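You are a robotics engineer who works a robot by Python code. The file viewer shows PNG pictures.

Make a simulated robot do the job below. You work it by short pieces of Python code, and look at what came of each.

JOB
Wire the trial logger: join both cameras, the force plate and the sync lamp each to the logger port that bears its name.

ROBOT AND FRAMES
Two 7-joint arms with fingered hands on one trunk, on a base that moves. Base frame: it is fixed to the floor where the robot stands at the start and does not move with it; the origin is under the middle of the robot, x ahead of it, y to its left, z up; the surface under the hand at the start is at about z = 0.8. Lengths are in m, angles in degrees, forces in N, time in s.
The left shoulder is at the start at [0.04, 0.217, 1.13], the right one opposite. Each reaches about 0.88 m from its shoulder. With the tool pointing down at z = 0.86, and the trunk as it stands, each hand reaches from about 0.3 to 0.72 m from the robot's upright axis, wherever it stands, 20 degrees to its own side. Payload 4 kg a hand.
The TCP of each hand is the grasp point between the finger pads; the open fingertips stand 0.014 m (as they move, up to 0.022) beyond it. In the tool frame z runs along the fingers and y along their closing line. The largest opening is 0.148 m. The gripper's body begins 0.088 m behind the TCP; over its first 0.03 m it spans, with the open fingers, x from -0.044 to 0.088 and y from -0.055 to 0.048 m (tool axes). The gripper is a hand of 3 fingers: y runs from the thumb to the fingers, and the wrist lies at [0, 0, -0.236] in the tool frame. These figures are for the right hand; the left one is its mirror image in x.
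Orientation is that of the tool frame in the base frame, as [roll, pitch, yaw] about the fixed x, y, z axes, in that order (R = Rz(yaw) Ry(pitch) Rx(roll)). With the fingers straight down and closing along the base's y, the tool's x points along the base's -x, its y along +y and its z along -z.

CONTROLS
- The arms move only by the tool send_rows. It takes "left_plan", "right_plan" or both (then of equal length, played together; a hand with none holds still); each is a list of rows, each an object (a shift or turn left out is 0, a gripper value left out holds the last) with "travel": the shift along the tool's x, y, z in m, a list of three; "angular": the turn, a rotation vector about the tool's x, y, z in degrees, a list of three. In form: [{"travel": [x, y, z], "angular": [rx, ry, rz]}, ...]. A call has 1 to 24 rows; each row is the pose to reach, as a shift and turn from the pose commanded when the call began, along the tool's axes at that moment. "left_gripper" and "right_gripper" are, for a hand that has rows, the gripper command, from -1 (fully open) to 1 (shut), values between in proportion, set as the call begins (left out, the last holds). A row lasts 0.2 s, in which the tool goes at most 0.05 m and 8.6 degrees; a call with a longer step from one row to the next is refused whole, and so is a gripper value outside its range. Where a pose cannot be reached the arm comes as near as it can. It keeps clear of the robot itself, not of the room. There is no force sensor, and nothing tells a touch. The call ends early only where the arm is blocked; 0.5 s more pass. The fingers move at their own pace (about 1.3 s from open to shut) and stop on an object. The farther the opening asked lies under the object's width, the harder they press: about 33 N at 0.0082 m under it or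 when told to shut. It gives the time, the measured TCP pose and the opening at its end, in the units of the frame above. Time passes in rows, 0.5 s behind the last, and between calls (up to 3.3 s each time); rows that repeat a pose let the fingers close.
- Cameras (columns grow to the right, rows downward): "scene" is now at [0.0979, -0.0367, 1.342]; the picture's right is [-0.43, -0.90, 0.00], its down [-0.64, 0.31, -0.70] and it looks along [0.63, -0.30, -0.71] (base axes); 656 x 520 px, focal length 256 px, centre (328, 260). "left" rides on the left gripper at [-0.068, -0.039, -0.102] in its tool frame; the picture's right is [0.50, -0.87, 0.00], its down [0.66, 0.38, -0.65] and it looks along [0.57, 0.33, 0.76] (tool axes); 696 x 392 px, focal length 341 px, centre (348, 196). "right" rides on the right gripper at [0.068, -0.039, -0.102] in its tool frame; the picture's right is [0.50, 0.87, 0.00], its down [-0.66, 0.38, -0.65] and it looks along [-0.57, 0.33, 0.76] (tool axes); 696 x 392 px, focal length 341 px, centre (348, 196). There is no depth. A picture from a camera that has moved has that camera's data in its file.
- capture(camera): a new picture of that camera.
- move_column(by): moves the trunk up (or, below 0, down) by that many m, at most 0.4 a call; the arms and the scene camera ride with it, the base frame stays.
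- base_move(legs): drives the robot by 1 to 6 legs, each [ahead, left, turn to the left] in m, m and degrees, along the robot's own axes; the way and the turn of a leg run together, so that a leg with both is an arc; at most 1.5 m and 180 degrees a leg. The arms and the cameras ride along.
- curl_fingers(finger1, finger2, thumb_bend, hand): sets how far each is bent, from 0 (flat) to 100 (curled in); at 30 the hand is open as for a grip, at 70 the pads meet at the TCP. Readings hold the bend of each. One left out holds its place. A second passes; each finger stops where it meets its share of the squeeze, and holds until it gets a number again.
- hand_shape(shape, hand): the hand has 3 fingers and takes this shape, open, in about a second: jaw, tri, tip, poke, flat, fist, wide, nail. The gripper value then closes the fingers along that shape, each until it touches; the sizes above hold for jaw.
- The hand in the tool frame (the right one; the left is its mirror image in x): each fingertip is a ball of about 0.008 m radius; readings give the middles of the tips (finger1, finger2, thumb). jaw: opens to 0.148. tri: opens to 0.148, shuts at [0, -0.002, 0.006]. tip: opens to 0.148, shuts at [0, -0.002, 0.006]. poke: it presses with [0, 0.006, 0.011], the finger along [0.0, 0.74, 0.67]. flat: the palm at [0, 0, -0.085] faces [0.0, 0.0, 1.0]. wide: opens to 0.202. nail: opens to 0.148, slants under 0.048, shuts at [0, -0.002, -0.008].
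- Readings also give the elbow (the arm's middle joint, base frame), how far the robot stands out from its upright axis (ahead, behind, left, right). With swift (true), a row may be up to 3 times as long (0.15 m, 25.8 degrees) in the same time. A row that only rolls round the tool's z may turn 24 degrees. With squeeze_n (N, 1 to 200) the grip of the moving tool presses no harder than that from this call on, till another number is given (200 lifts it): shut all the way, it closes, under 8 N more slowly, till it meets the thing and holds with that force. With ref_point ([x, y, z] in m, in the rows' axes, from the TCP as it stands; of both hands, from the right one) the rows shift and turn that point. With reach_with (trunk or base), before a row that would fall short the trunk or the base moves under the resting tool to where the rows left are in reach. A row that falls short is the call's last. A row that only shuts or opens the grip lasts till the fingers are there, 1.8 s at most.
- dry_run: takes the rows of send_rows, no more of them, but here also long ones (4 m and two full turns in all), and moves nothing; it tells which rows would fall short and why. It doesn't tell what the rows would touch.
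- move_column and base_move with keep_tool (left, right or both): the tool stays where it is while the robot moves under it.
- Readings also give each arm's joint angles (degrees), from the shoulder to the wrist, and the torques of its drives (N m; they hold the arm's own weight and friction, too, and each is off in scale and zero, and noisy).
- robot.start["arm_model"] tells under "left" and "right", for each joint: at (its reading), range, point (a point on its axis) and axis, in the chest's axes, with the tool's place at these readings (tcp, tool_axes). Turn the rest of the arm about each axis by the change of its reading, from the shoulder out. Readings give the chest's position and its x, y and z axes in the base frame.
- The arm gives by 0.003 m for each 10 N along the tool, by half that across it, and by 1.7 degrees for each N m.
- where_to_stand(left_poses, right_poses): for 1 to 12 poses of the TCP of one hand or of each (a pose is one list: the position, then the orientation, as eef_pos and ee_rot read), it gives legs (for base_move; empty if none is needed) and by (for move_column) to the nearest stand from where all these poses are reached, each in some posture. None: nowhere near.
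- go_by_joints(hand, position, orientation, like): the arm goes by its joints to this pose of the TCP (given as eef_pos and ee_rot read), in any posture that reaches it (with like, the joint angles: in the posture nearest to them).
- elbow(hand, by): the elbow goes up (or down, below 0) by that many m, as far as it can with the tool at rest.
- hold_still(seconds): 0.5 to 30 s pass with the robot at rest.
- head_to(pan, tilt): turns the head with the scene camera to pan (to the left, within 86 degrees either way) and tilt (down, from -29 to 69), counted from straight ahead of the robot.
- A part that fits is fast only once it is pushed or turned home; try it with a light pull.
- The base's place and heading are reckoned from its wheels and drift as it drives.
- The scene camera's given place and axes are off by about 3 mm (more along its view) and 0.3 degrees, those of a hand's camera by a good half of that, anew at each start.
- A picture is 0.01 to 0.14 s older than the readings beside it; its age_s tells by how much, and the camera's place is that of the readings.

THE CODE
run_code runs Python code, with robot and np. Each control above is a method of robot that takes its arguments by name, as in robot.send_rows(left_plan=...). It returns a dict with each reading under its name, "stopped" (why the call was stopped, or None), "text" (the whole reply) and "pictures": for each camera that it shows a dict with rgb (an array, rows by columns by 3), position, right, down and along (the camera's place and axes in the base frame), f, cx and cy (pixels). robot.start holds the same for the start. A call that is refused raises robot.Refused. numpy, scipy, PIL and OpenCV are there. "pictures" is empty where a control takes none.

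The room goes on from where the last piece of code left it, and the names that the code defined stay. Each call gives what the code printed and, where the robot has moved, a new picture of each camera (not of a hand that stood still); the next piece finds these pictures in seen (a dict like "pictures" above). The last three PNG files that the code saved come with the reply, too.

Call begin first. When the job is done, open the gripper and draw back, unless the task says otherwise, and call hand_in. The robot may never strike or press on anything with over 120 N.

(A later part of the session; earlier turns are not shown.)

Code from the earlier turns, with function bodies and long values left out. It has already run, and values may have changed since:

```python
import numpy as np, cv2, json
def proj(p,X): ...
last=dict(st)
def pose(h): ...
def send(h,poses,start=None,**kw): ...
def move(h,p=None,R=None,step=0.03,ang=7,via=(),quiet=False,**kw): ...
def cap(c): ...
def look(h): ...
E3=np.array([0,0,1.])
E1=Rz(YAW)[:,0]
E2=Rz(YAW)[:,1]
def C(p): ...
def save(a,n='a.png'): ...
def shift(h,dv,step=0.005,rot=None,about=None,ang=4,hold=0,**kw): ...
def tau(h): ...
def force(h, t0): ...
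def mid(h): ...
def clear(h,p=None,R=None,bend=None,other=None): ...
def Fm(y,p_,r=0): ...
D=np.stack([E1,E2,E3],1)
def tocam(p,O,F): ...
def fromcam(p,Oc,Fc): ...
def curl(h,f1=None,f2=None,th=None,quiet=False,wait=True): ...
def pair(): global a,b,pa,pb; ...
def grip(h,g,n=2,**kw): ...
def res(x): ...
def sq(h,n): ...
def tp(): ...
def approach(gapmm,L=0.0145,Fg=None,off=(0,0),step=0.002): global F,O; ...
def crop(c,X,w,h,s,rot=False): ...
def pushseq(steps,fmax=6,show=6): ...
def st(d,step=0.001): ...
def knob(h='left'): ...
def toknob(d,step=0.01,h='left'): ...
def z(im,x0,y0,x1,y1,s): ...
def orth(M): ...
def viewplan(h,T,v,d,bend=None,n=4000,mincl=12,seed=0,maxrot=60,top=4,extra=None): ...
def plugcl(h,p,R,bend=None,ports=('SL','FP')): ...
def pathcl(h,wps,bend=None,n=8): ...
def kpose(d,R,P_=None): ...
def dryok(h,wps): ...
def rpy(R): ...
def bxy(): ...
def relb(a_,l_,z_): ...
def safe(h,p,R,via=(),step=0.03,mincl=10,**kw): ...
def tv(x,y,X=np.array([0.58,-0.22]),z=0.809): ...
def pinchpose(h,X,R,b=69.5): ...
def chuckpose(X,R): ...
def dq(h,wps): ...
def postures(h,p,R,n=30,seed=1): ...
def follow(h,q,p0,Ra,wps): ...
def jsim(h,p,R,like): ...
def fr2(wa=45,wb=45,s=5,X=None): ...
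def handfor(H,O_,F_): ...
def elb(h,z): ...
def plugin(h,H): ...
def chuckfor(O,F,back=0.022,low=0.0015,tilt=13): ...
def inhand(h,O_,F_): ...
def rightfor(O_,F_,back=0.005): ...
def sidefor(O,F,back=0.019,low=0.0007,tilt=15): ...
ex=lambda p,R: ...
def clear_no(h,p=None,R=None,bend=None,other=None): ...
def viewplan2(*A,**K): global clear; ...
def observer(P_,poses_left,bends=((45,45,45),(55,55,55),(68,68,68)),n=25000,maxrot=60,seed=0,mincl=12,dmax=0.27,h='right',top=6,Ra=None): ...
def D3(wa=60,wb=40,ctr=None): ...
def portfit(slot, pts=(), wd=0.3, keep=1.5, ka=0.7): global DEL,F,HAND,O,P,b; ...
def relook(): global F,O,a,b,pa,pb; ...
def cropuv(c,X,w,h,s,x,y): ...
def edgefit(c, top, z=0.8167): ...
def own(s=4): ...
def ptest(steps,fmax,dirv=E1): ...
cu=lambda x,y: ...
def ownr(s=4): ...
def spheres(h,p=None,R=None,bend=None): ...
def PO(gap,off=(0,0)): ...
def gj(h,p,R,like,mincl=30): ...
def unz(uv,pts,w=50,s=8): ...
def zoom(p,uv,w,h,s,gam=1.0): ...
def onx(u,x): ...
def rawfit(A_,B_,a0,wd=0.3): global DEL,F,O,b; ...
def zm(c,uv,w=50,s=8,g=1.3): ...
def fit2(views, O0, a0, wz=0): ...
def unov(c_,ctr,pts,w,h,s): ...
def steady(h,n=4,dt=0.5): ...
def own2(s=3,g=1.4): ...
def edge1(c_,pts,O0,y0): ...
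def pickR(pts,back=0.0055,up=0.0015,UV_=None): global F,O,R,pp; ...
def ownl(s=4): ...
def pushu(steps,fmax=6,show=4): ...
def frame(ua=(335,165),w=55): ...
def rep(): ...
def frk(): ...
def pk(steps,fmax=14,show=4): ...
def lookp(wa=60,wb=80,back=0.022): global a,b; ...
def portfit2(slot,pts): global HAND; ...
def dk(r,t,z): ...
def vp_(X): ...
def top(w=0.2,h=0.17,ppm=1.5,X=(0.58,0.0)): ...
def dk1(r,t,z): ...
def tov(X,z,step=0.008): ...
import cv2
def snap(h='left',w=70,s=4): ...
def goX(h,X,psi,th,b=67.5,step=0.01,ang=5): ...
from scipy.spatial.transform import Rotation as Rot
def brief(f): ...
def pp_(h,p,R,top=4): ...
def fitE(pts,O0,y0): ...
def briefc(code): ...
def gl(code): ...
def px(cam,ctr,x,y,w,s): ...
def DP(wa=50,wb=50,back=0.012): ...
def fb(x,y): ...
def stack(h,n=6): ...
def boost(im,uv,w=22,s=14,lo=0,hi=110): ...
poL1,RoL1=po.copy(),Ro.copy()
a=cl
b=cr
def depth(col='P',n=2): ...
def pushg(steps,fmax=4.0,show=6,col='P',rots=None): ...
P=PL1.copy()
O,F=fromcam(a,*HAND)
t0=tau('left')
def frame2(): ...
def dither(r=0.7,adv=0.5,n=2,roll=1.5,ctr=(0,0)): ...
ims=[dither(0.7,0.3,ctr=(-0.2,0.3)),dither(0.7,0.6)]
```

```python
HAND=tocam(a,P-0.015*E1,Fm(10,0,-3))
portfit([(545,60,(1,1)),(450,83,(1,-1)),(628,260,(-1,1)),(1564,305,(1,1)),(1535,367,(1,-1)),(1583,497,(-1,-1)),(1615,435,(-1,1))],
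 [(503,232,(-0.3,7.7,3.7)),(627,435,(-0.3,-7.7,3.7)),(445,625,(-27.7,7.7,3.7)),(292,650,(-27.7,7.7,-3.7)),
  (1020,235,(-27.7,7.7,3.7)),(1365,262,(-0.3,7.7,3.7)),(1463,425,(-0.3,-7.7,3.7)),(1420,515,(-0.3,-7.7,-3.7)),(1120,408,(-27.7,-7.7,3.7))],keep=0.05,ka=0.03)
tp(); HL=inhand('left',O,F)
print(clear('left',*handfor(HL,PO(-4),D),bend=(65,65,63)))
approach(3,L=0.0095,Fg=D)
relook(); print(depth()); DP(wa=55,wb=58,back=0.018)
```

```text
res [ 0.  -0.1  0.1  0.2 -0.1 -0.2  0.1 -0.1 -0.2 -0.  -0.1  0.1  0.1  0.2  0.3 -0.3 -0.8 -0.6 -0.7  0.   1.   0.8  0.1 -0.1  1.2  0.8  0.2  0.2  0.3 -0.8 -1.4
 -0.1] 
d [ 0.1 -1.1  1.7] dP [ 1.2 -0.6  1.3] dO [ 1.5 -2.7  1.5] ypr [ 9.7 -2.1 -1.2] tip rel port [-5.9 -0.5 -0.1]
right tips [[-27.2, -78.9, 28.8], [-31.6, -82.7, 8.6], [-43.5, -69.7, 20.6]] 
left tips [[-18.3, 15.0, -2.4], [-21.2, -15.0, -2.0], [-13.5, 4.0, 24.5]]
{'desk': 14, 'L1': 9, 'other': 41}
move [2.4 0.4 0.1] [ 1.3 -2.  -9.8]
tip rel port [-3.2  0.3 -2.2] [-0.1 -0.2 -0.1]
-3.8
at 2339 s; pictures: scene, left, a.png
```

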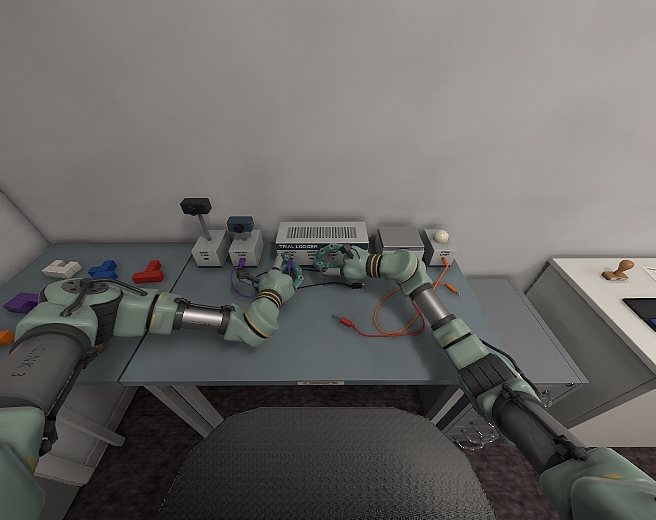

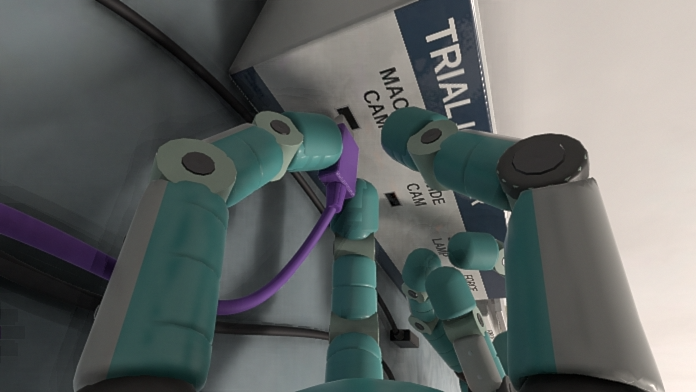

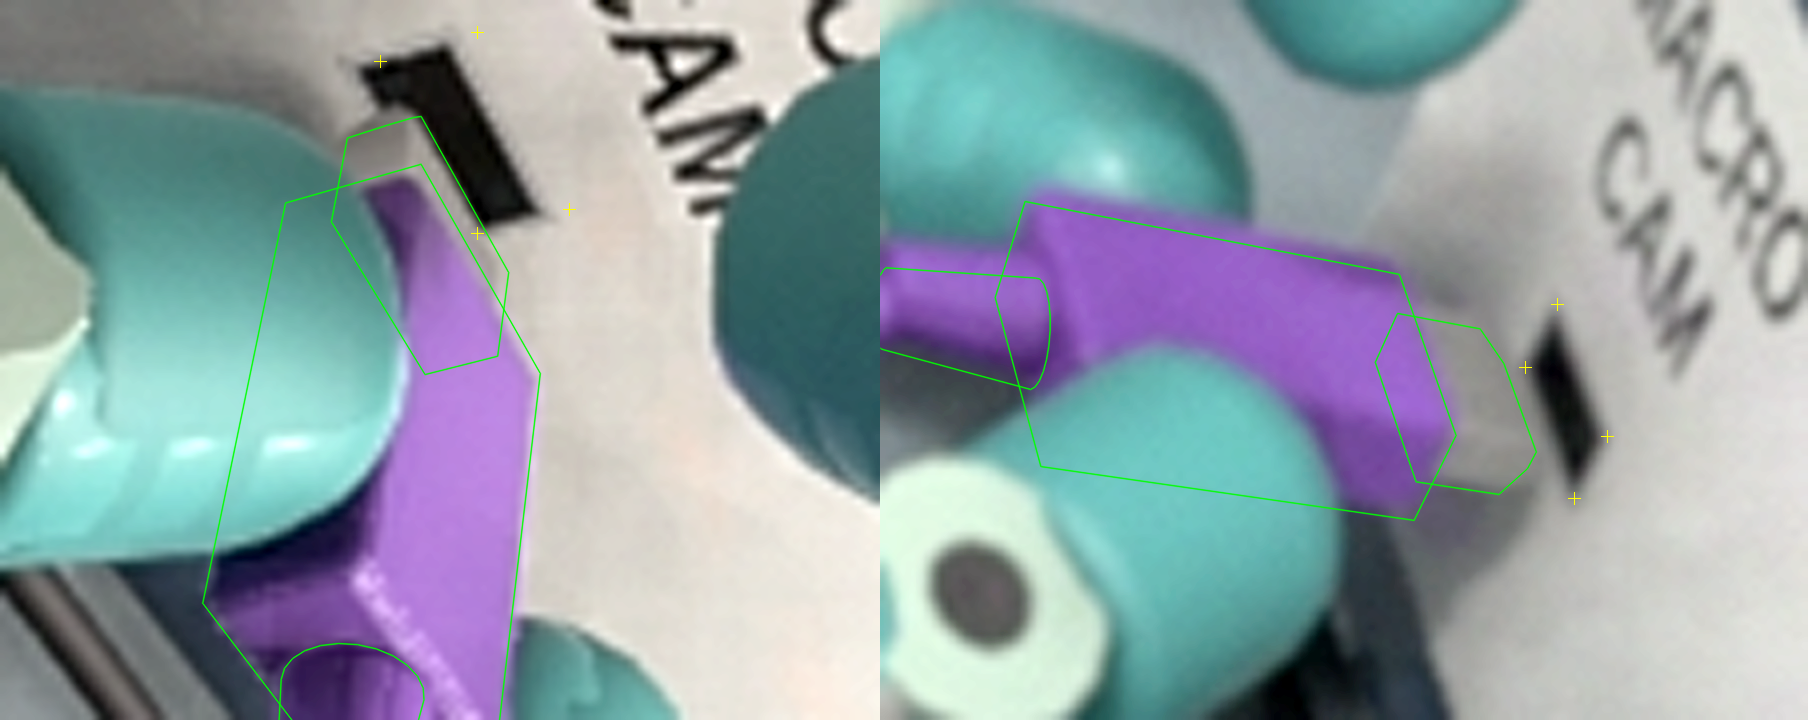

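```python
portfit([(447,40,(1,1)),(355,68,(1,-1)),(543,215,(-1,1)),(1557,307,(1,1)),(1526,368,(1,-1)),(1575,498,(-1,-1)),(1606,436,(-1,1))],
 [(413,177,(-0.3,7.7,3.7)),(538,380,(-0.3,-7.7,3.7)),(360,573,(-27.7,7.7,3.7)),(205,600,(-27.7,7.7,-3.7)),
  (1033,183,(-27.7,7.7,3.7)),(1398,262,(-0.3,7.7,3.7)),(1457,422,(-0.3,-7.7,3.7)),(1417,508,(-0.3,-7.7,-3.7))],keep=1.0,ka=0.3)
def rim1(cam,im,c0,dirn,along,offs,half=3.2):
    ts=np.arange(-half,half,0.05); prof=[]
    for o_ in offs:
        U=np.array([proj(cam,P+D@(np.array([0,*c0])+np.array([0,*dirn])*t_+np.array([0,*along])*o_)*1e-3) for t_ in ts])-0.5
        prof.append(cv2.remap(im,U[:,0].astype(np.float32)[None],U[:,1].astype(np.float32)[None],cv2.INTER_LINEAR)[0].mean(1))
    out=[]
    for s_ in prof:
        k_=int(np.argmin(s_[24:-24]))+24
        lo_,hi_=k_-24,k_+24
        ref=np.linspace(s_[lo_],s_[hi_],hi_-lo_+1)
        out.append(np.sum(np.clip(1-(s_[lo_:hi_+1]-15)/np.maximum(ref-15,5),-0.1,1))*0.05)
    return np.round(out,2).tolist()
def rims():
    la=C(look('left')); ia=np.mean([cap('left')['rgb'].astype(np.float32) for _ in range(2)],0); ib=np.mean([cap('right')['rgb'].astype(np.float32) for _ in range(3)],0)
    print('  topA',rim1(la,ia,(0,2.6),(0,1),(1,0),(3.5,0,-3.5)),'topB',rim1(b,ib,(0,2.6),(0,1),(1,0),(3.5,0,-3.5)),'left',rim1(la,ia,(6.4,0),(1,0),(0,1),(0,)),'right',rim1(b,ib,(-6.4,0),(1,0),(0,1),(0,)))
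approach(0.0,L=0.0095,Fg=D,off=(-0.1,0.25),step=0.0015)
print(depth()); rims(); save(frame2(),'a.png')
```

```text
res [ 0.3 -0.1 -0.2  0.  -0.  -0.  -0.  -0.2 -0.1 -0.  -0.2  0.1  0.2  0.2  0.5  0.1 -0.7 -0.  -0.8 -0.4  1.   0.3 -0.   0.5  0.5  0.4 -0.2 -0.1 -0.2 -0.9] 
d [ 0.1  0.7 -1.8] dP [-0.2  0.2 -1.6] dO [-0.4 -0.1  0. ] ypr [-0.6 -0.7 -0.3] tip rel port [-3.3 -0.1 -0.8]
move [ 2.8 -0.   1. ] [ 0.3 -0.7  0.6]
-0.2
  topA [0.5899999737739563, 0.6200000047683716, 0.7699999809265137] topB [0.4399999976158142, 0.4699999988079071, 0.33000001311302185] left [0.6299999952316284] right [0.5799999833106995]
at 2341 s; pictures: scene, a.png
```

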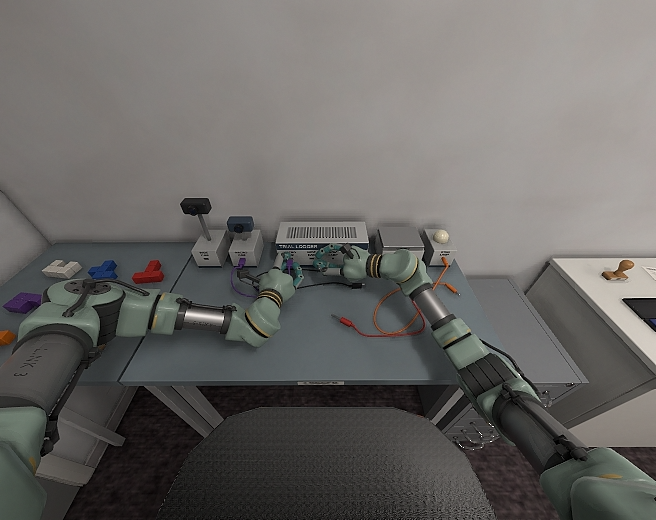

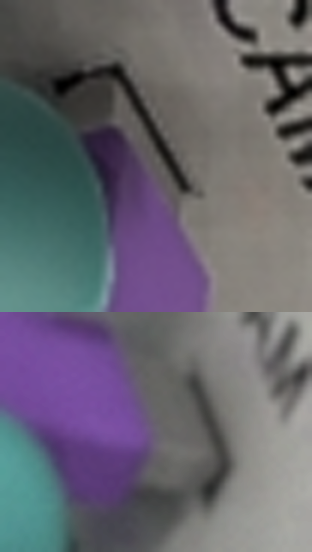

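```python
def rim1(cam,im,c0,dirn,along,offs,half=3.2):
    ts=np.arange(-half,half,0.05); out=[]
    for o_ in offs:
        U=np.array([proj(cam,P+D@(np.array([0,*c0])+np.array([0,*dirn])*t_+np.array([0,*along])*o_)*1e-3) for t_ in ts])-0.5
        s_=cv2.remap(im,U[:,0].astype(np.float32)[None],U[:,1].astype(np.float32)[None],cv2.INTER_LINEAR)[0].mean(1)
        k_=int(np.argmin(s_[24:-24]))+24; lo_,hi_=k_-24,k_+24
        ref=np.linspace(s_[lo_],s_[hi_],hi_-lo_+1)
        out.append(round(float(np.sum(np.clip(1-(s_[lo_:hi_+1]-15)/np.maximum(ref-15,5),-0.1,1))*0.05),2))
    return out
def pushr(steps,fmax=6,col='P',show=6):
    ims=[]
    for d_ in steps:
        shift('left',D@np.array(d_,float)*1e-3,step=0.0015,hold=1)
        F_=force('left',t0)
        print('depth',depth(col),'F',np.round(F_,1),np.round(np.array(last['left_fingertips'])[:2]*1e3,1).tolist()); rims()
        ims.append(frame2())
        if np.linalg.norm(F_)>fmax: break
    save(np.hstack(ims[-show:]),'a.png')
t0=tau('left')
pushr([(1,0,0),(1,0,0),(0.8,0,0)])
```

```text
depth 0.5 F [-2.7  0.8  0.7] [[-13.2, 5.6, 4.2], [16.7, 8.6, 5.8]]
  topA [0.54, 0.6, 0.75] topB [0.45, 0.45, 0.35] left [0.64] right [0.61]
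depth 0.7 F [-1.7  0.6  0.6] [[-11.9, 5.8, 4.6], [16.7, 8.6, 5.8]]
  topA [0.94, 1.01, 0.99] topB [0.5, 0.44, 0.43] left [0.56] right [0.48]
depth 1.0 F [-3.6  0.9  0.8] [[-12.8, 6.3, 3.4], [16.7, 8.6, 5.8]]
  topA [0.92, 0.94, 0.77] topB [0.5, 0.43, 0.39] left [0.53] right [0.43]
at 2344 s; pictures: scene, a.png
```

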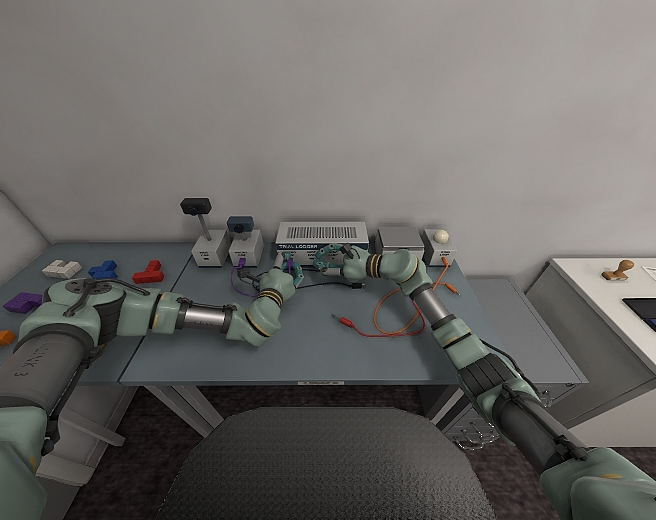

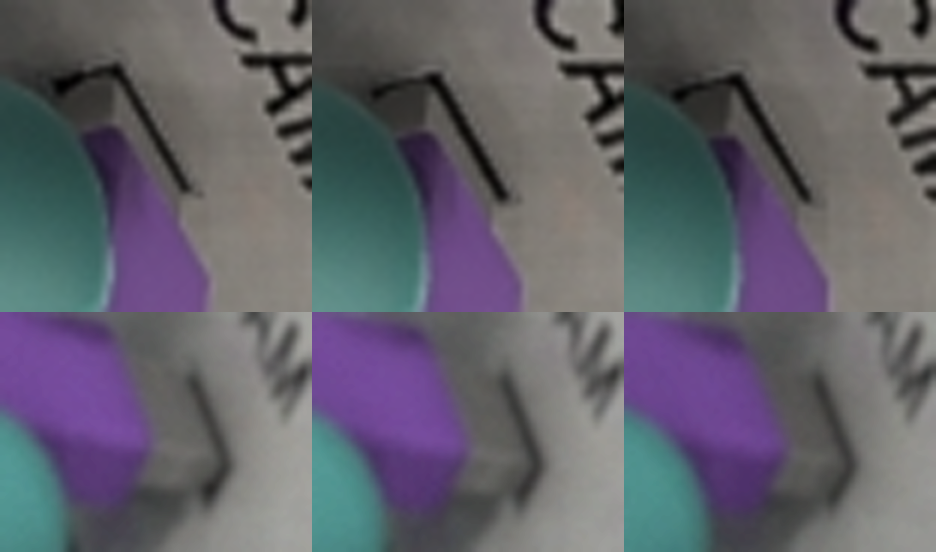

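```python
pushr([(-1.8,0,0.4),(0,0,0.5),(0.8,0,0.2),(0.8,0,0.1)])
```

```text
depth 0.9 F [-0.6  0.3  0.3] [[-12.8, 6.3, 3.4], [16.7, 8.6, 5.8]]
  topA [1.35, 1.11, 1.03] topB [0.61, 0.52, 0.58] left [1.21] right [0.28]
depth 0.6 F [-1.5  0.7  0.5] [[-12.8, 6.3, 3.4], [16.7, 8.6, 5.8]]
  topA [1.36, 1.01, 1.01] topB [0.62, 0.57, 0.6] left [1.18] right [0.28]
depth 1.2 F [-5.   1.4  1.5] [[-12.8, 6.3, 3.4], [16.7, 8.6, 5.8]]
  topA [0.76, 0.77, 0.93] topB [0.48, 0.46, 0.48] left [1.46] right [0.29]
depth -1.3 F [-3.5  1.   0.8] [[-13.4, 5.1, 3.8], [16.7, 8.6, 5.8]]
  topA [1.39, 0.59, 0.6] topB [0.4, 0.35, 0.35] left [0.78] right [0.24]
at 2348 s; pictures: scene, a.png
```

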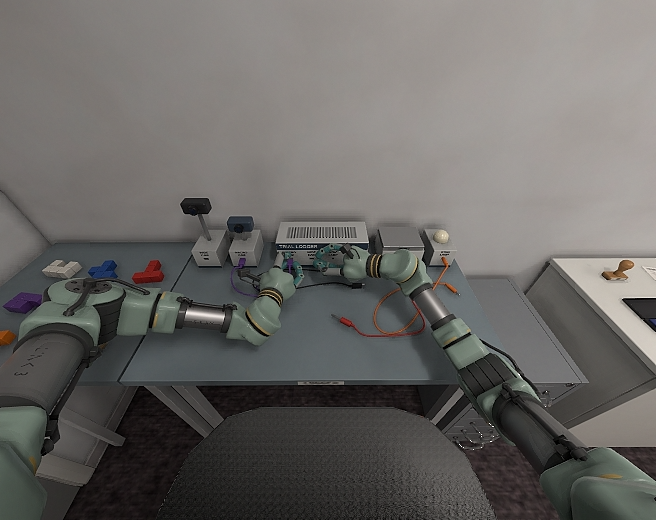

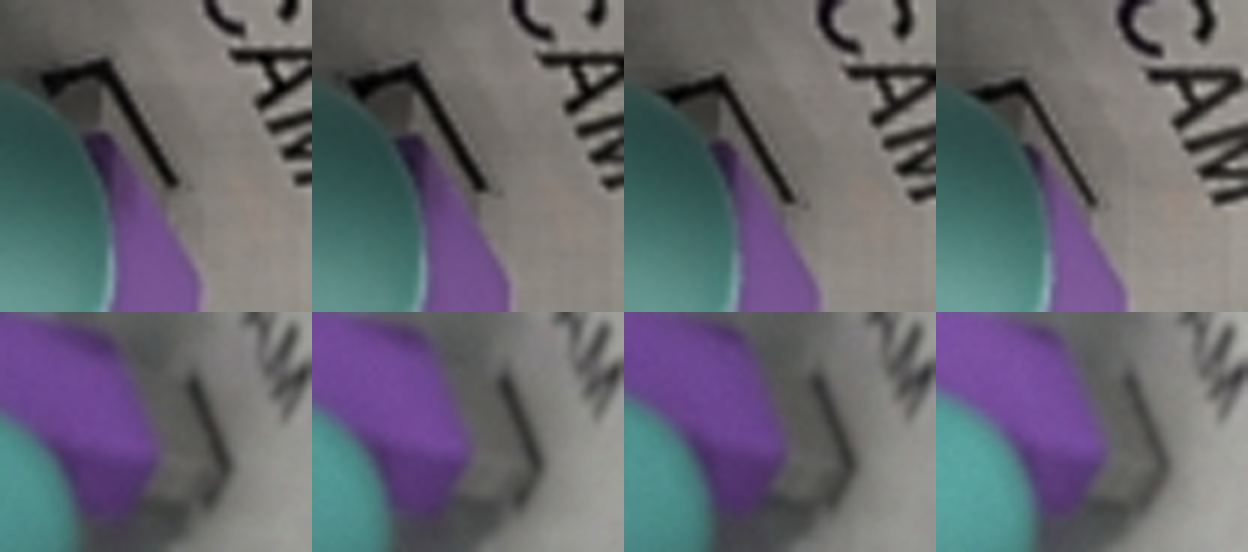

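```python
pushr([(-0.5,0.4,-1.2),(0,0.3,-1.2),(0,0,-1.2),(0.3,0,-1.0),(0.5,0,-0.5)])
```

```text
depth 1.3 F [-2.9  1.3  0.9] [[-12.5, 6.2, 4.2], [16.7, 8.6, 5.8]]
  topA [0.6, 0.73, 0.67] topB [0.43, 0.4, 0.36] left [1.41] right [0.23]
depth 0.6 F [-2.4  0.6  0.8] [[-12.5, 6.2, 4.2], [16.7, 8.6, 5.8]]
  topA [0.88, 0.91, 1.0] topB [0.46, 0.44, 0.45] left [1.34] right [0.26]
depth 0.2 F [-2.1  0.3  0.8] [[-12.5, 6.2, 4.2], [16.7, 8.6, 5.8]]
  topA [1.04, 0.98, 1.01] topB [0.53, 0.45, 0.44] left [1.31] right [0.23]
depth -0.4 F [-2.3  0.9  0.9] [[-12.5, 6.2, 4.2], [16.7, 8.6, 5.8]]
  topA [1.36, 1.23, 1.2] topB [0.55, 0.5, 0.55] left [1.22] right [0.24]
depth -0.6 F [-3.   1.   0.9] [[-12.5, 6.2, 4.2], [16.7, 8.6, 5.8]]
  topA [1.27, 1.3, 1.29] topB [0.55, 0.5, 0.54] left [1.19] right [0.25]
at 2353 s; pictures: scene, left, a.png
```

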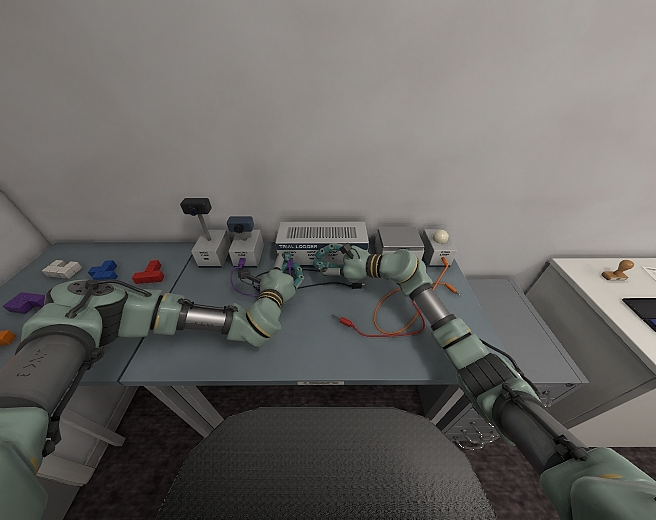

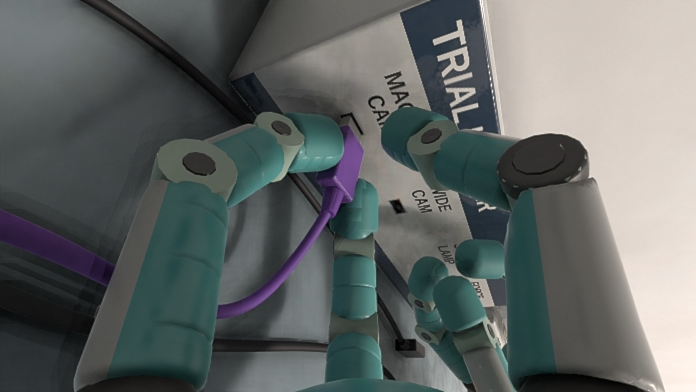

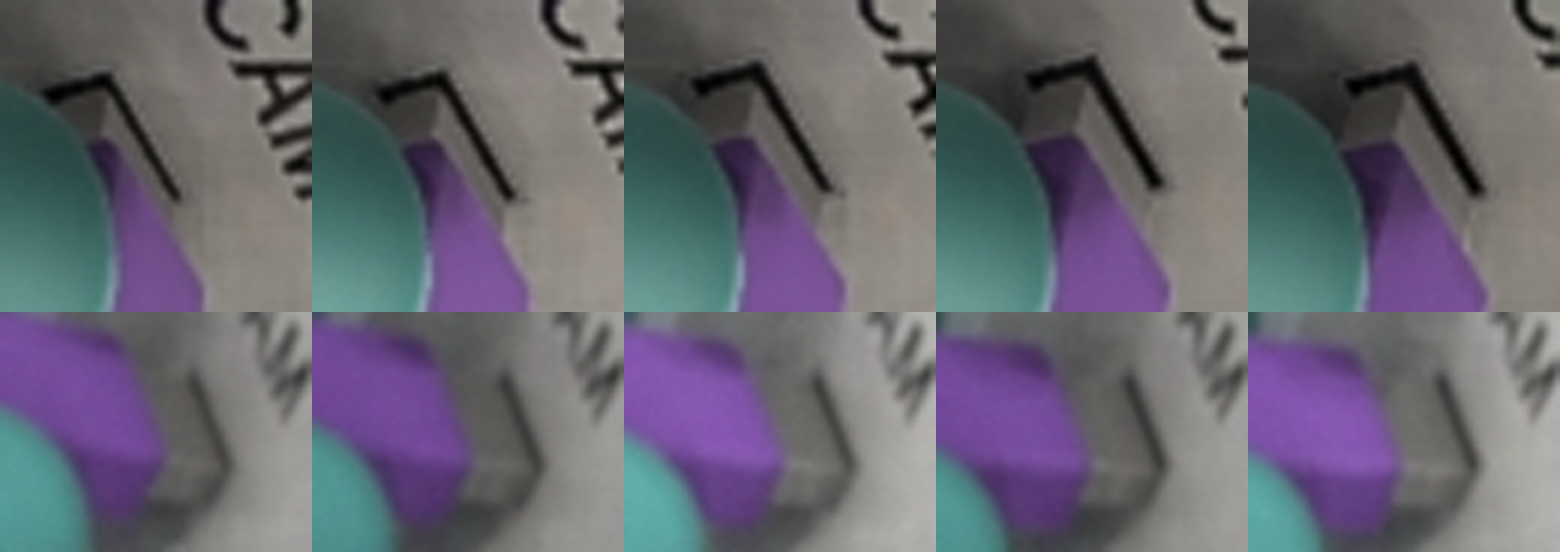

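```python
shift('left',-E1*0.008+E3*0.003,step=0.002); steady('left',2)
move('right',poL1-0.05*E1-0.04*E2+[0,0,0.04],RoL1,step=0.02,quiet=True)
curl('right',60,60,68,quiet=True)
TH={}
for n in (72,76,80,85,90,95,100):
    r_=curl('right',60,60,n,quiet=True); TH[n]=np.array(last['right_fingertips'])[2]*1e3; print(n,last['right_bend'],np.round(TH[n],1))
brief(spheres)
```

```text
left tips [[-12.5, 6.2, 4.2], [16.7, 8.6, 5.8], [0.3, -20.6, 5.7]] swing [0. 0. 0.]
72 [60.0, 60.0, 72.0] [ 0.3 -4.3  3.4]
76 [60.0, 60.0, 79.0] [ 0.5  3.6 -5.8]
80 [60.0, 60.0, 81.0] [  0.9  11.7 -14.9]
85 [60.0, 60.0, 88.0] [  0.3  15.8 -19.3]
90 [60.0, 60.0, 92.0] [ -0.3  21.4 -20.9]
95 [60.0, 60.0, 95.0] [  0.1  25.2 -29.5]
100 [60.0, 60.0, 100.0] [  0.   28.6 -38.5]
spheres (h, p=None, R=None, bend=None)
  bend pop_jump_i
  list last h '_bend' + [] (1) ->bend np .array last h '_fingertips' + [] (1) ->T_
  range 3 (1) get_iter for_iter ->i
  np .hypot ('T_', 'i') 0 build_tupl [] ('T_', 'i') 1 build_tupl [] (2) ->r_
  r_ 0.083 > pop_jump_i jump_backw float np .interp r_ unary_nega -0.112 -0.0823 build_list 0 30 build_list (3) (1) ('bend', 'i') ->None jump_backw
  end_for
  _spheres ('h', 'p') ('R', 'bend') (4) return_val
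at 2372 s; pictures: scene, right, left
```

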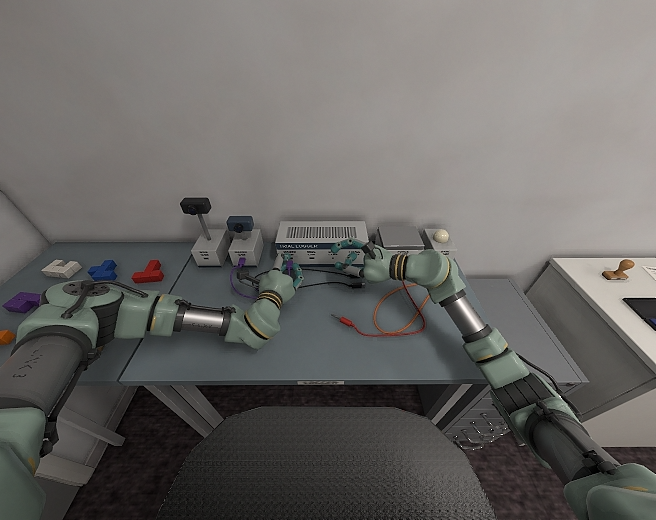

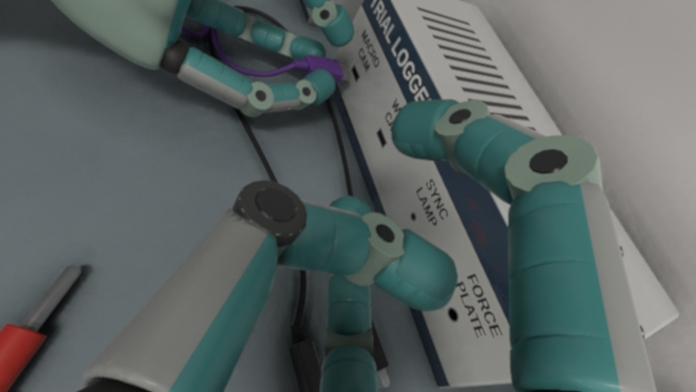

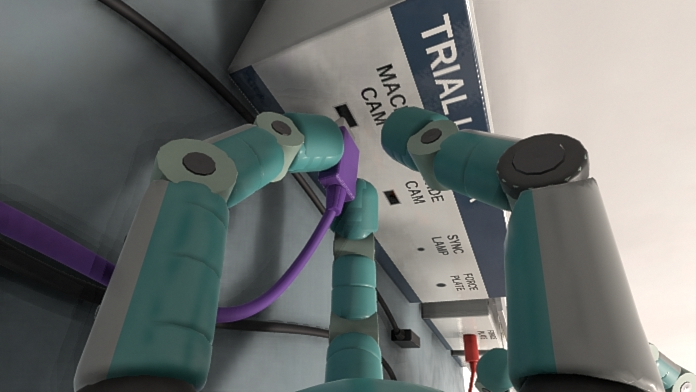

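```python
curl('right',60,60,68,quiet=True); curl('right',68,68,68,quiet=True)
move('right',poL1,RoL1,step=0.02)
DEL=np.zeros(3); pair(); O,F=fromcam(a,*HAND); DP(wa=55,wb=58,back=0.018)
```

```text
right at [ 0.6534 -0.207   0.8678] err mm [-1.8 -0.7  0.3] deg [ 0.1 -0.1  0. ] q [40.6, 14.3, -31.1, 75.7, -111.3, 56.5, -154.4]
at 2379 s; pictures: scene, right, a.png
```

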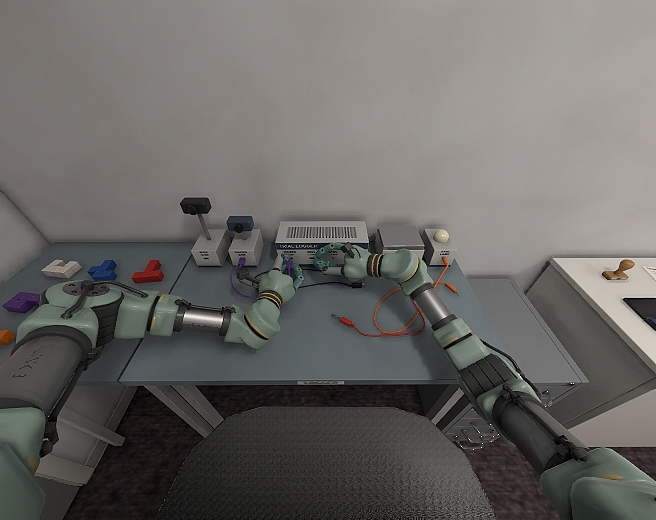

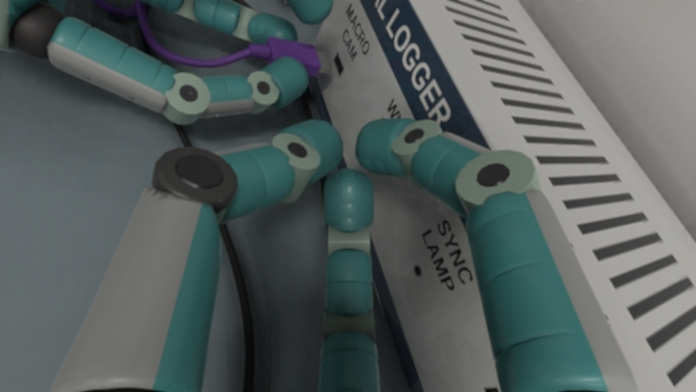

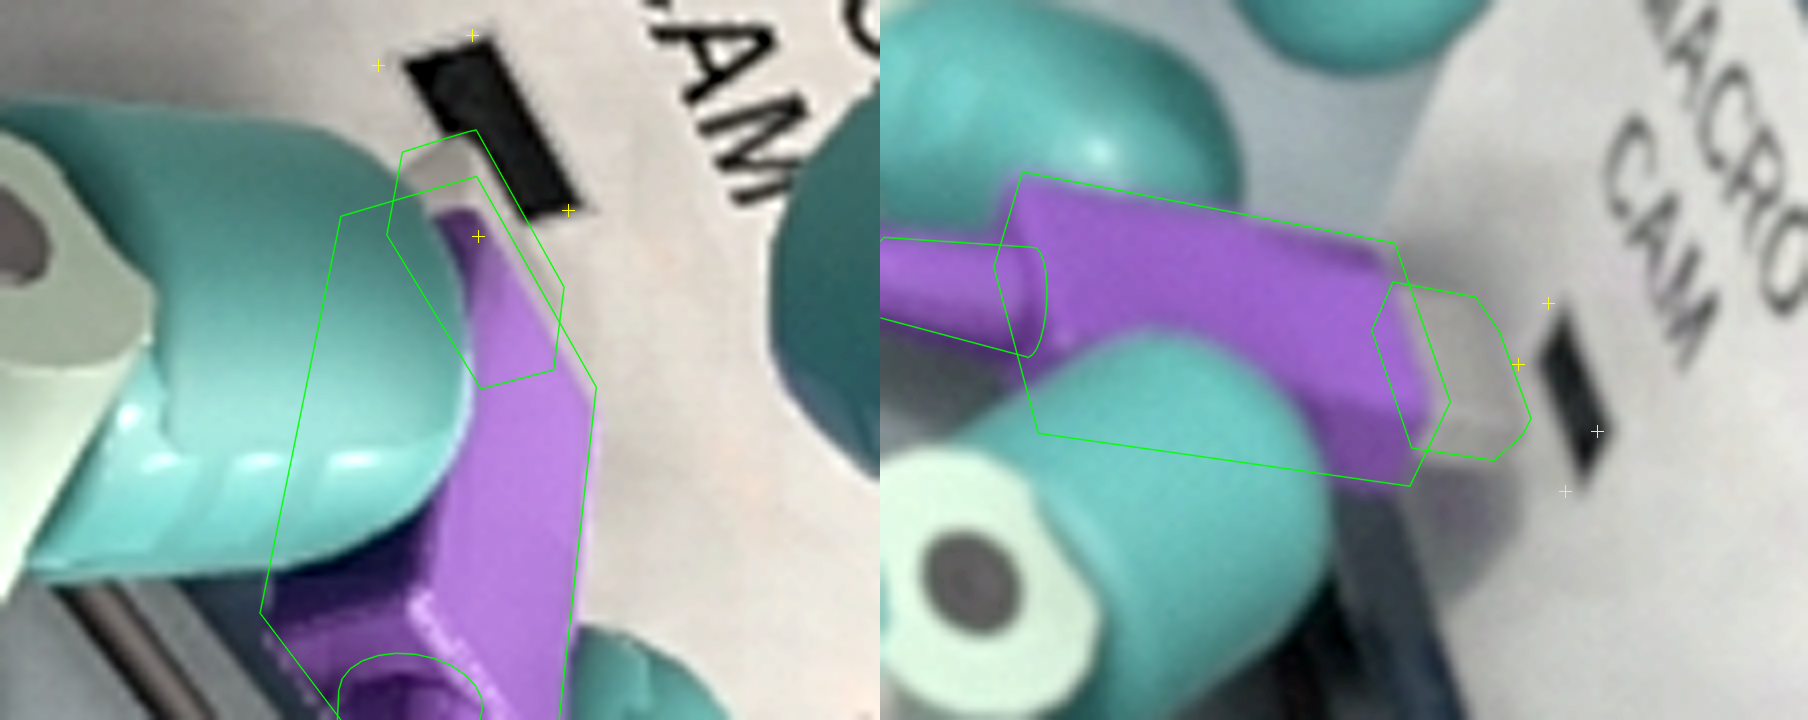

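```python
portfit([(492,32,(1,1)),(398,62,(1,-1)),(590,207,(-1,1)),(1566,300,(1,1)),(1536,362,(1,-1)),(1584,492,(-1,-1)),(1616,430,(-1,1))],
 [(475,205,(-0.3,7.7,3.7)),(597,408,(-0.3,-7.7,3.7)),(415,600,(-27.7,7.7,3.7)),(262,632,(-27.7,7.7,-3.7)),
  (1015,180,(-27.7,7.7,3.7)),(1380,252,(-0.3,7.7,3.7)),(1437,410,(-0.3,-7.7,3.7)),(1397,497,(-0.3,-7.7,-3.7))],keep=0.3,ka=0.1)
tp()
approach(2.0,L=0.0095,Fg=Fm(0,1,0),off=(0,0.7),step=0.0015)
t0=tau('left')
pushr([(1.0,0,0),(1.0,0,0)])
```

```text
res [ 0.3 -0.2  0.2 -0.1 -0.1 -0.  -0.1  0.2 -0.2  0.1 -0.2 -0.1 -0.1  0.1  0.1  0.1 -0.6  0.3 -0.6 -0.1  0.9  0.  -0.1  0.3  0.5  0.4 -0.1 -0.1  0.2 -1.1] 
d [ 0.3  1.9 -0.8] dP [ 0.  -0.2  1.2] dO [-1.5 -0.3  0.2] ypr [-0.8  0.1  0. ] tip rel port [-6.1 -0.8  0. ]
right tips [[-12.0, -87.0, 33.2], [-14.5, -90.7, 14.5], [-28.5, -80.3, 24.5]] 
left tips [[-17.8, 15.0, -2.1], [-19.9, -14.2, -1.4], [-12.8, 4.7, 25.3]]
move [3.6 0.8 0.7] [-0.  -0.9  0.8]
depth -2.3 F [-0.8  0.1  0.5] [[-12.5, 6.2, 4.2], [16.7, 8.6, 5.8]]
  topA [1.64, 1.62, 1.58] topB [1.82, 1.82, 1.21] left [1.81] right [1.17]
depth -0.6 F [-0.8 -0.6  0.5] [[-12.5, 6.2, 4.2], [16.7, 8.6, 5.8]]
  topA [0.9, 0.9, 1.07] topB [0.61, 0.59, 0.55] left [1.19] right [0.49]
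at 2383 s; pictures: scene, left, a.png
```

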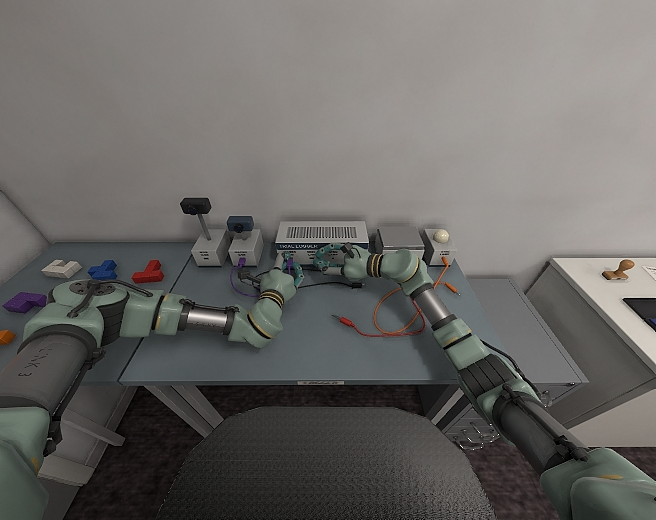

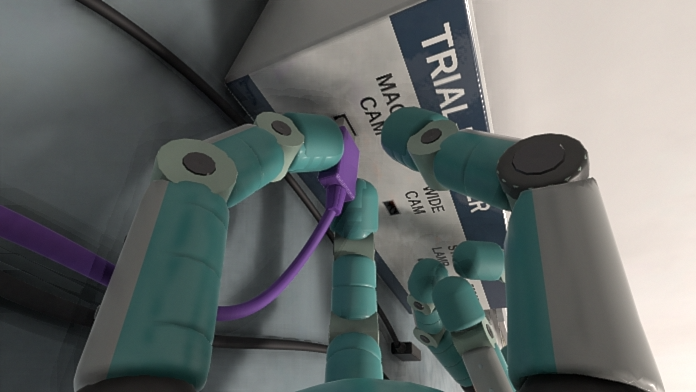

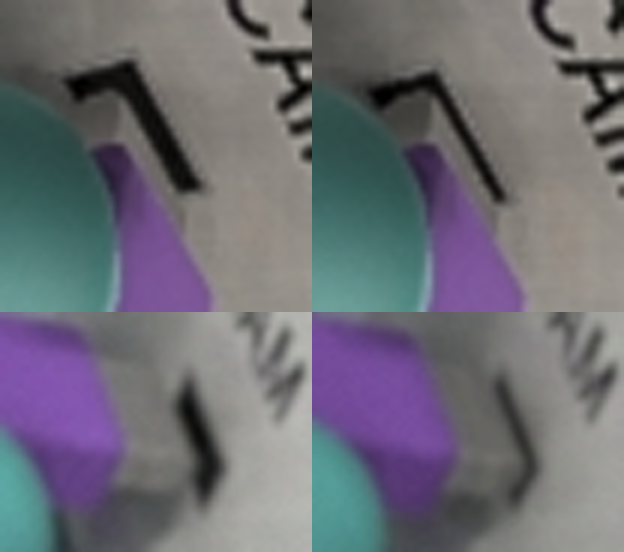

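```python
for f in [pushr,pushg,depth,rims,frame2,portfit,portfit2,approach,relook,pk,kpose,toknob,lookp,sidefor,handfor,inhand,shift,curl,sq,grip]:
    try:
        brief(f)
    except Exception as e:
        print(f,e)
    print('---')
```

```text
001 * 0.0039 build_list (1) @ + (2) list_appen jump_backw end_for ->g_ (1) 0.5 - ->U
  cv2 .remap ('im', 'U') None None build_slic 0 build_tupl [] .astype np .float32 (1) None [] U None None build_slic 1 build_tupl [] .astype np .float32 (1) None [] cv2 .INTER_LINEAR (4) 0 [] ->s_
  col 'P' == pop_jump_i s_ None None build_slic 2 build_tupl [] s_ None None build_slic 0 build_tupl [] + 2 / s_ None None build_slic 1 build_tupl [] - jump_forwa s_ .mean 1 (1) unary_nega ->m_
  np .median m_ None 30 binary_sli (1) ->hi np .percentile m_ 30 None binary_sli 10 (2) ->lo np .argmax ('m_', 'hi') lo + 2 / < (1) ->k_
  vals .append ('gs', 'k_') [] (1) jump_backw
  end_for
  round float np .mean vals (1) (1) 9.5 + 1 (2) return_val
  ->_ reraise
  ->g_ reraise
---
rims ()
  C look 'left' (1) (1) ->la np .mean range 2 (1) get_iter _ build_list get_iter for_iter ->_ cap 'left' (1) 'rgb' [] .astype np .float32 (1) list_appen jump_backw end_for ->_ 0 (2) ->ia np .mean range 3 (1) get_iter _ build_list get_iter for_iter ->_ cap 'right' (1) 'rgb' [] .astype np .float32 (1) list_appen jump_backw end_for ->_ 0 (2) ->ib
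  print '  topA' rim1 ('la', 'ia') (0, 2.6) (0, 1) (1, 0) (3.5, 0, -3.5) (6) 'topB' rim1 b ib (0, 2.6) (0, 1) (1, 0) (3.5, 0, -3.5) (6) 'left' rim1 ('la', 'ia') (6.4, 0) (1, 0) (0, 1) (0,) (6) 'right' rim1 b ib (-6.4, 0) (1, 0) (0, 1) (0,) (6) (8) return_con
  ->_ reraise ->_ reraise
---
frame2 ()
  cap 'left' (1) ->l_ dict b (1) ->r_ cap 'right' (1) 'rgb' [] r_ 'rgb' ->None
  zoom l_ (350, 128) 26 26 6 (5) ->A_ np .clip zoom r_ proj r_ P E1 0.005 * - (2) 26 20 6 (5) 1.45 * 0 255 (3) .astype np .uint8 (1) ->B_
  np .vstack ('A_', 'B_') build_list (1) return_val
---
portfit (slot, pts=(), wd=0.3, keep=1.5, ka=0.7)
  make_cell make_cell make_cell make_cell make_cell make_cell make_cell
  fromcam a build_list HAND list_exten (6) (0) unpack_seq ->O0 ->F0 angs F0 (1) ->a0
  slot get_iter t build_list get_iter for_iter ->t dpx t None 2 binary_sli (0) np .array 0 t 2 [] 0 [] 0.0067 * t 2 [] 1 [] 0.00295 * build_list (1) build_tupl list_appen jump_backw end_for ->t ->S pts get_iter t build_list get_iter for_iter ->t dpx t None 2 binary_sli (0) np .array t 2 [] (1) 0.001 * len t (1) 3 > pop_jump_i t 3 [] jump_forwa 1 build_tupl list_appen jump_backw end_for ->t ->U
  O0 S U a0 ka keep wd build_tupl <code> make_funct set_functi ->res
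  least_squares res np .r_ np .zeros 9 (1) a0 build_tupl [] (2) ->('s', 's') .x ->x
  DEL x None 3 binary_sli 0.001 * + ->DEL shifted b x None 3 binary_sli 0.001 * (2) ->b P x 3 6 binary_sli 0.001 * + ->P O0 x 6 9 binary_sli 0.001 * + ->O Fm x 9 None binary_sli (0) ->F tocam a O F (3) ->HAND
  print 'res' np .round s .fun None -12 binary_sli 1 (2) '\nd' np .round x None 3 binary_sli 1 (2) 'dP' np .round x 3 6 binary_sli D @ 1 (2) 'dO' np .round x 6 9 binary_sli D @ 1 (2) 'ypr' np .round x 9 None binary_sli 1 (2) 'tip rel port' np .round O F None None build_slic 0 build_tupl [] 0.009 * + P - D @ 1000.0 * 1 (2) (12) return_con
  ->t reraise ->t reraise
---
portfit2 (slot, pts)
  tocam a O F (3) ->HAND portfit ('slot', 'pts') 0.05 0.03 ('keep', 'ka') (4)
  print 'shoulder' np .round O P - D @ 1000.0 * 1 (2) 'rear end' np .round O F None None build_slic 0 build_tupl [] 0.038 * - P - D @ 1000.0 * 1 (2) 'knob' np .round knob (0) P - D @ 1000.0 * 1 (2) (6) return_con
---
approach (gapmm, L=0.0145, Fg=None, off=(0, 0), step=0.002)
  O F None None build_slic 0 build_tupl [] L * + ->tip P E1 gapmm * 0.001 * - E2 off 0 [] * E3 off 1 [] * + 0.001 * + tip - ->dv
  Fg pop_jump_i None jump_forwa Rot .from_matrix Fg F .T @ (1) .as_rotvec True ('degrees',) (1) ->rv
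  print 'move' np .round dv D @ 1000.0 * 1 (2) rv pop_jump_i None jump_forwa np .round rv D @ 1 (2) (3)
  shift 'left' ('dv', 'step') ('rv', 'tip') 2 ('step', 'rot', 'about', 'ang') (6) return_con
---
relook ()
  b ->bo look 'left' (1) ->pa C pa (1) ->a dict bo (1) ->b cap 'right' (1) 'rgb' [] b 'rgb' ->None fromcam a build_list HAND list_exten (6) (0) unpack_seq ->O ->F print 'tip rel port' np .round O F None None build_slic 0 build_tupl [] 0.009 * + P - D @ 1000.0 * 1 (2) np .round angs F (1) 1 (2) (3) return_con
---
pk (steps, fmax=14, show=4)
  build_list ->ims
  steps get_iter for_iter ->d
  shift 'left' D np .array d (1) @ 0.001 * 0.0015 ('step',) (3) force 'left' t0 (2) ->F_
  print 'knob' np .round knob (0) P - D @ 1000.0 * 1 (2) 'F' np .round F_ 1 (2) (4) ims .append frk (0) (1)
  np .linalg .norm F_ (1) fmax > pop_jump_i last .get 'stopped' (1) to_bool pop_jump_i jump_backw jump_forwa
  end_for
  save np .hstack ('ims', 'show') unary_nega None binary_sli (1) (1) return_con
---
kpose (d, R, P_=None)
  P_ pop_jump_i P jump_forwa P_ D np .array d (1) @ 0.001 * + R kt @ - return_val
---
toknob (d, step=0.01, h='left')
  shift h P D np .array d (1) @ 0.001 * + knob h (1) - step ('step',) (3) return_con
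---
lookp (wa=60, wb=80, back=0.022)
  b ->bo C look 'left' (1) (1) ->a dict bo (1) ->b cap 'right' (1) 'rgb' [] b 'rgb' ->None
  duo 'U' O F ('wa', 'wb') list P SLOT D .T @ + (1) knob (0) build_list + P E1 back * - ('wa', 'wb', 'marks', 'ctr') (7) return_con
---
sidefor (O, F, back=0.019, low=0.0007, tilt=15)
  F Fm 0 0 0 (3) .T @ RH 'left' 0 tilt (3) @ ->('R', 'O') F None None build_slic 0 build_tupl [] back * - F None None build_slic 2 build_tupl [] low * - R np .array build_list (0, 0.0092, 0.006) list_exten (1) @ - R build_tupl return_val
---
handfor (H, O_, F_)
  ('F_', 'H') 1 [] .T @ ->('R', 'O_') ('R', 'H') 0 [] @ - R build_tupl return_val
---
inhand (h, O_, F_)
  pose h (1) unpack_seq ->('p_', 'R_') R_ .T ('O_', 'p_') - h 'right' == pop_jump_i DEL jump_forwa 0 - @ R_ .T F_ @ build_tupl return_val
---
shift (h, dv, step=0.005, rot=None, about=None, ang=4, hold=0, **kw)
  pose h (1) unpack_seq ->('p0', 'Ra') np .array dv float (2) ->dv
  rot pop_jump_i interp ('p0', 'Ra') ('p0', 'dv') + ('Ra', 'step') ang (6) ->poses jump_forwa
  np .radians rot (1) ->('rv', 'about') pop_jump_i p0 jump_forwa np .array about (1) ->c
  max 1 int np .ceil max np .linalg .norm dv (1) np .linalg .norm np .cross ('rv', 'p0') c - (2) (1) + step / np .linalg .norm rot (1) ang / (2) (1) (1) (2) ->n
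  build_list ->poses
  range 1 n 1 + (2) get_iter for_iter ->k
  Rot .from_rotvec ('rv', 'k') * n / (1) .as_matrix (0) ->('Q', 'poses') .append ('c', 'Q') ('p0', 'c') - @ + ('dv', 'k') * n / + ('Q', 'Ra') @ build_tupl (1) jump_backw
  end_for
  send ('h', 'poses') poses -1 [] build_list hold * + build_tupl build_map kw dict_merge (1) return_val
---
curl (h, f1=None, f2=None, th=None, quiet=False, wait=True)
  make_cell
  dict ('f1', 'f2') th ('finger1', 'finger2', 'thumb_bend') (3) .items (0) get_iter k v build_map get_iter for_iter unpack_seq ->('k', 'v') v pop_jump_i jump_backw ('k', 'v') map_add jump_backw end_for ->kw ->k ->v
  max h build_tupl <code> make_funct set_functi enumerate ('f1', 'f2') th build_tupl (1) get_iter (0) (1) ->far
  upd robot .curl_fingers () 'hand' h build_map kw dict_merge (1) (1) ->r
  wait to_bool pop_jump_i upd robot .hold_still far 14 > pop_jump_i 1.5 jump_forwa 0.7 ('seconds',) (1) (1) ->r
  quiet to_bool pop_jump_i print 'bend' r h '_bend' + [] 'tips' np .round np .array r h '_fingertips' + [] (1) 1000.0 * 1 (2) .tolist (0) (4)
  r return_val
  ->v ->k reraise
---
sq (h, n)
  upd robot .send_rows () build_map h '_plan' + build_list (0, 0, 0) list_exten build_list (0, 0, 0) list_exten ('travel', 'angular') build_cons build_list build_map dict_merge 'squeeze_n' n build_map dict_merge (1) (1) ->('r', 'r') return_val
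---
grip (h, g, n=2, **kw)
  upd robot .send_rows () build_map h '_plan' + build_list (0, 0, 0) list_exten build_list (0, 0, 0) list_exten ('travel', 'angular') build_cons build_list n * h '_gripper' + g build_map dict_merge kw dict_merge (1) (1) ->r PIC .update r 'pictures' [] (1)
  print 'g' g 'width' ('r', 'h') '_grip_width' + [] 'bend' ('r', 'h') '_bend' + [] 'tips' np .round np .array ('r', 'h') '_fingertips' + [] (1) 1000.0 * 1 (2) .tolist (0) (8) r return_val
---
at 2383 s; pictures: none, as the robot has not moved
```

```python
brief(pushr); brief(pushg)
print(depth()); rims(); save(frame2())
```

```text
pushr (steps, fmax=6, col='P', show=6)
  build_list ->ims
  steps get_iter for_iter ->d_
  shift 'left' D np .array d_ float (2) @ 0.001 * 0.0015 1 ('step', 'hold') (4)
  force 'left' t0 (2) ->F_
  print 'depth' depth col (1) 'F' np .round F_ 1 (2) np .round np .array last 'left_fingertips' [] (1) None 2 binary_sli 1000.0 * 1 (2) .tolist (0) (5) rims (0)
  ims .append frame2 (0) (1)
  np .linalg .norm F_ (1) fmax > pop_jump_i jump_backw jump_forwa
  end_for
  save np .hstack ('ims', 'show') unary_nega None binary_sli (1) 'a.png' (2) return_con
pushg (steps, fmax=4.0, show=6, col='P', rots=None)
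  build_list ->ims
  enumerate steps (1) get_iter for_iter unpack_seq ->('i_', 'd_')
  rots pop_jump_i None jump_forwa D np .array ('rots', 'i_') [] float (2) @ ->rv
  shift 'left' D np .array d_ float (2) @ 0.001 * 0.0015 rv P E1 0.002 * - 1.5 1 ('step', 'rot', 'about', 'ang', 'hold') (7)
  force 'left' t0 (2) ->F_
  print 'depth' depth col (1) 'mid' np .round mid 'left' (1) P - D @ 1000.0 * 1 (2) 'F' np .round F_ 1 (2) np .round np .array last 'left_fingertips' [] (1) None 2 binary_sli 1000.0 * 1 (2) .tolist (0) (7)
  ims .append frame2 (0) (1)
  np .linalg .norm F_ (1) fmax > pop_jump_i last .get 'stopped' (1) to_bool pop_jump_i jump_backw jump_forwa
  end_for
  save np .hstack ('ims', 'show') unary_nega None binary_sli (1) 'a.png' (2) return_con
-0.2
  topA [0.86, 0.89, 1.04] topB [0.61, 0.62, 0.53] left [1.11] right [0.54]
at 2383 s; pictures: scene, a.png
```

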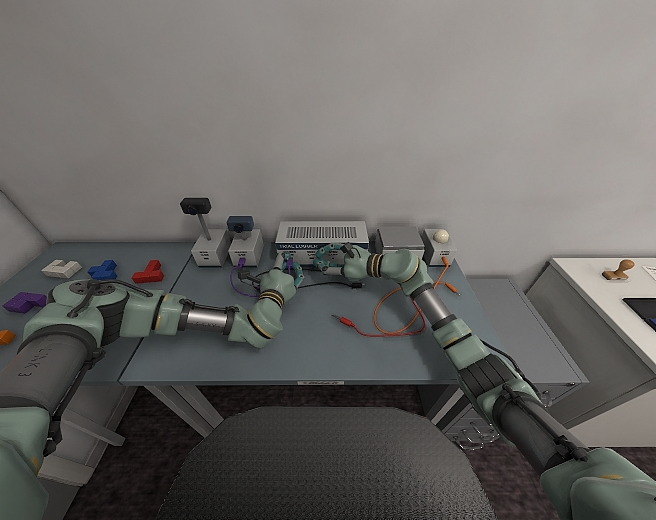

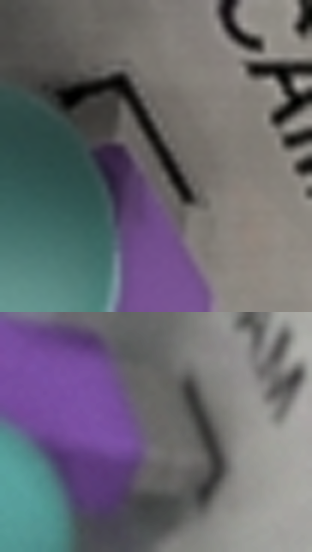

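```python
pushr([(0.3,0.3,0.5),(0.4,0,0.1)],fmax=4)
```

```text
depth 0.0 F [-0.6  0.4  0.2] [[-12.5, 6.2, 4.2], [16.7, 8.6, 5.8]]
  topA [0.28, 0.48, 0.55] topB [0.44, 0.43, 0.31] left [0.59] right [0.63]
depth 0.2 F [ 0.1 -0.   0.3] [[-12.5, 6.2, 4.2], [16.7, 8.6, 5.8]]
  topA [0.34, 0.5, 0.58] topB [0.43, 0.46, 0.31] left [0.68] right [0.63]
at 2385 s; pictures: scene, a.png
```

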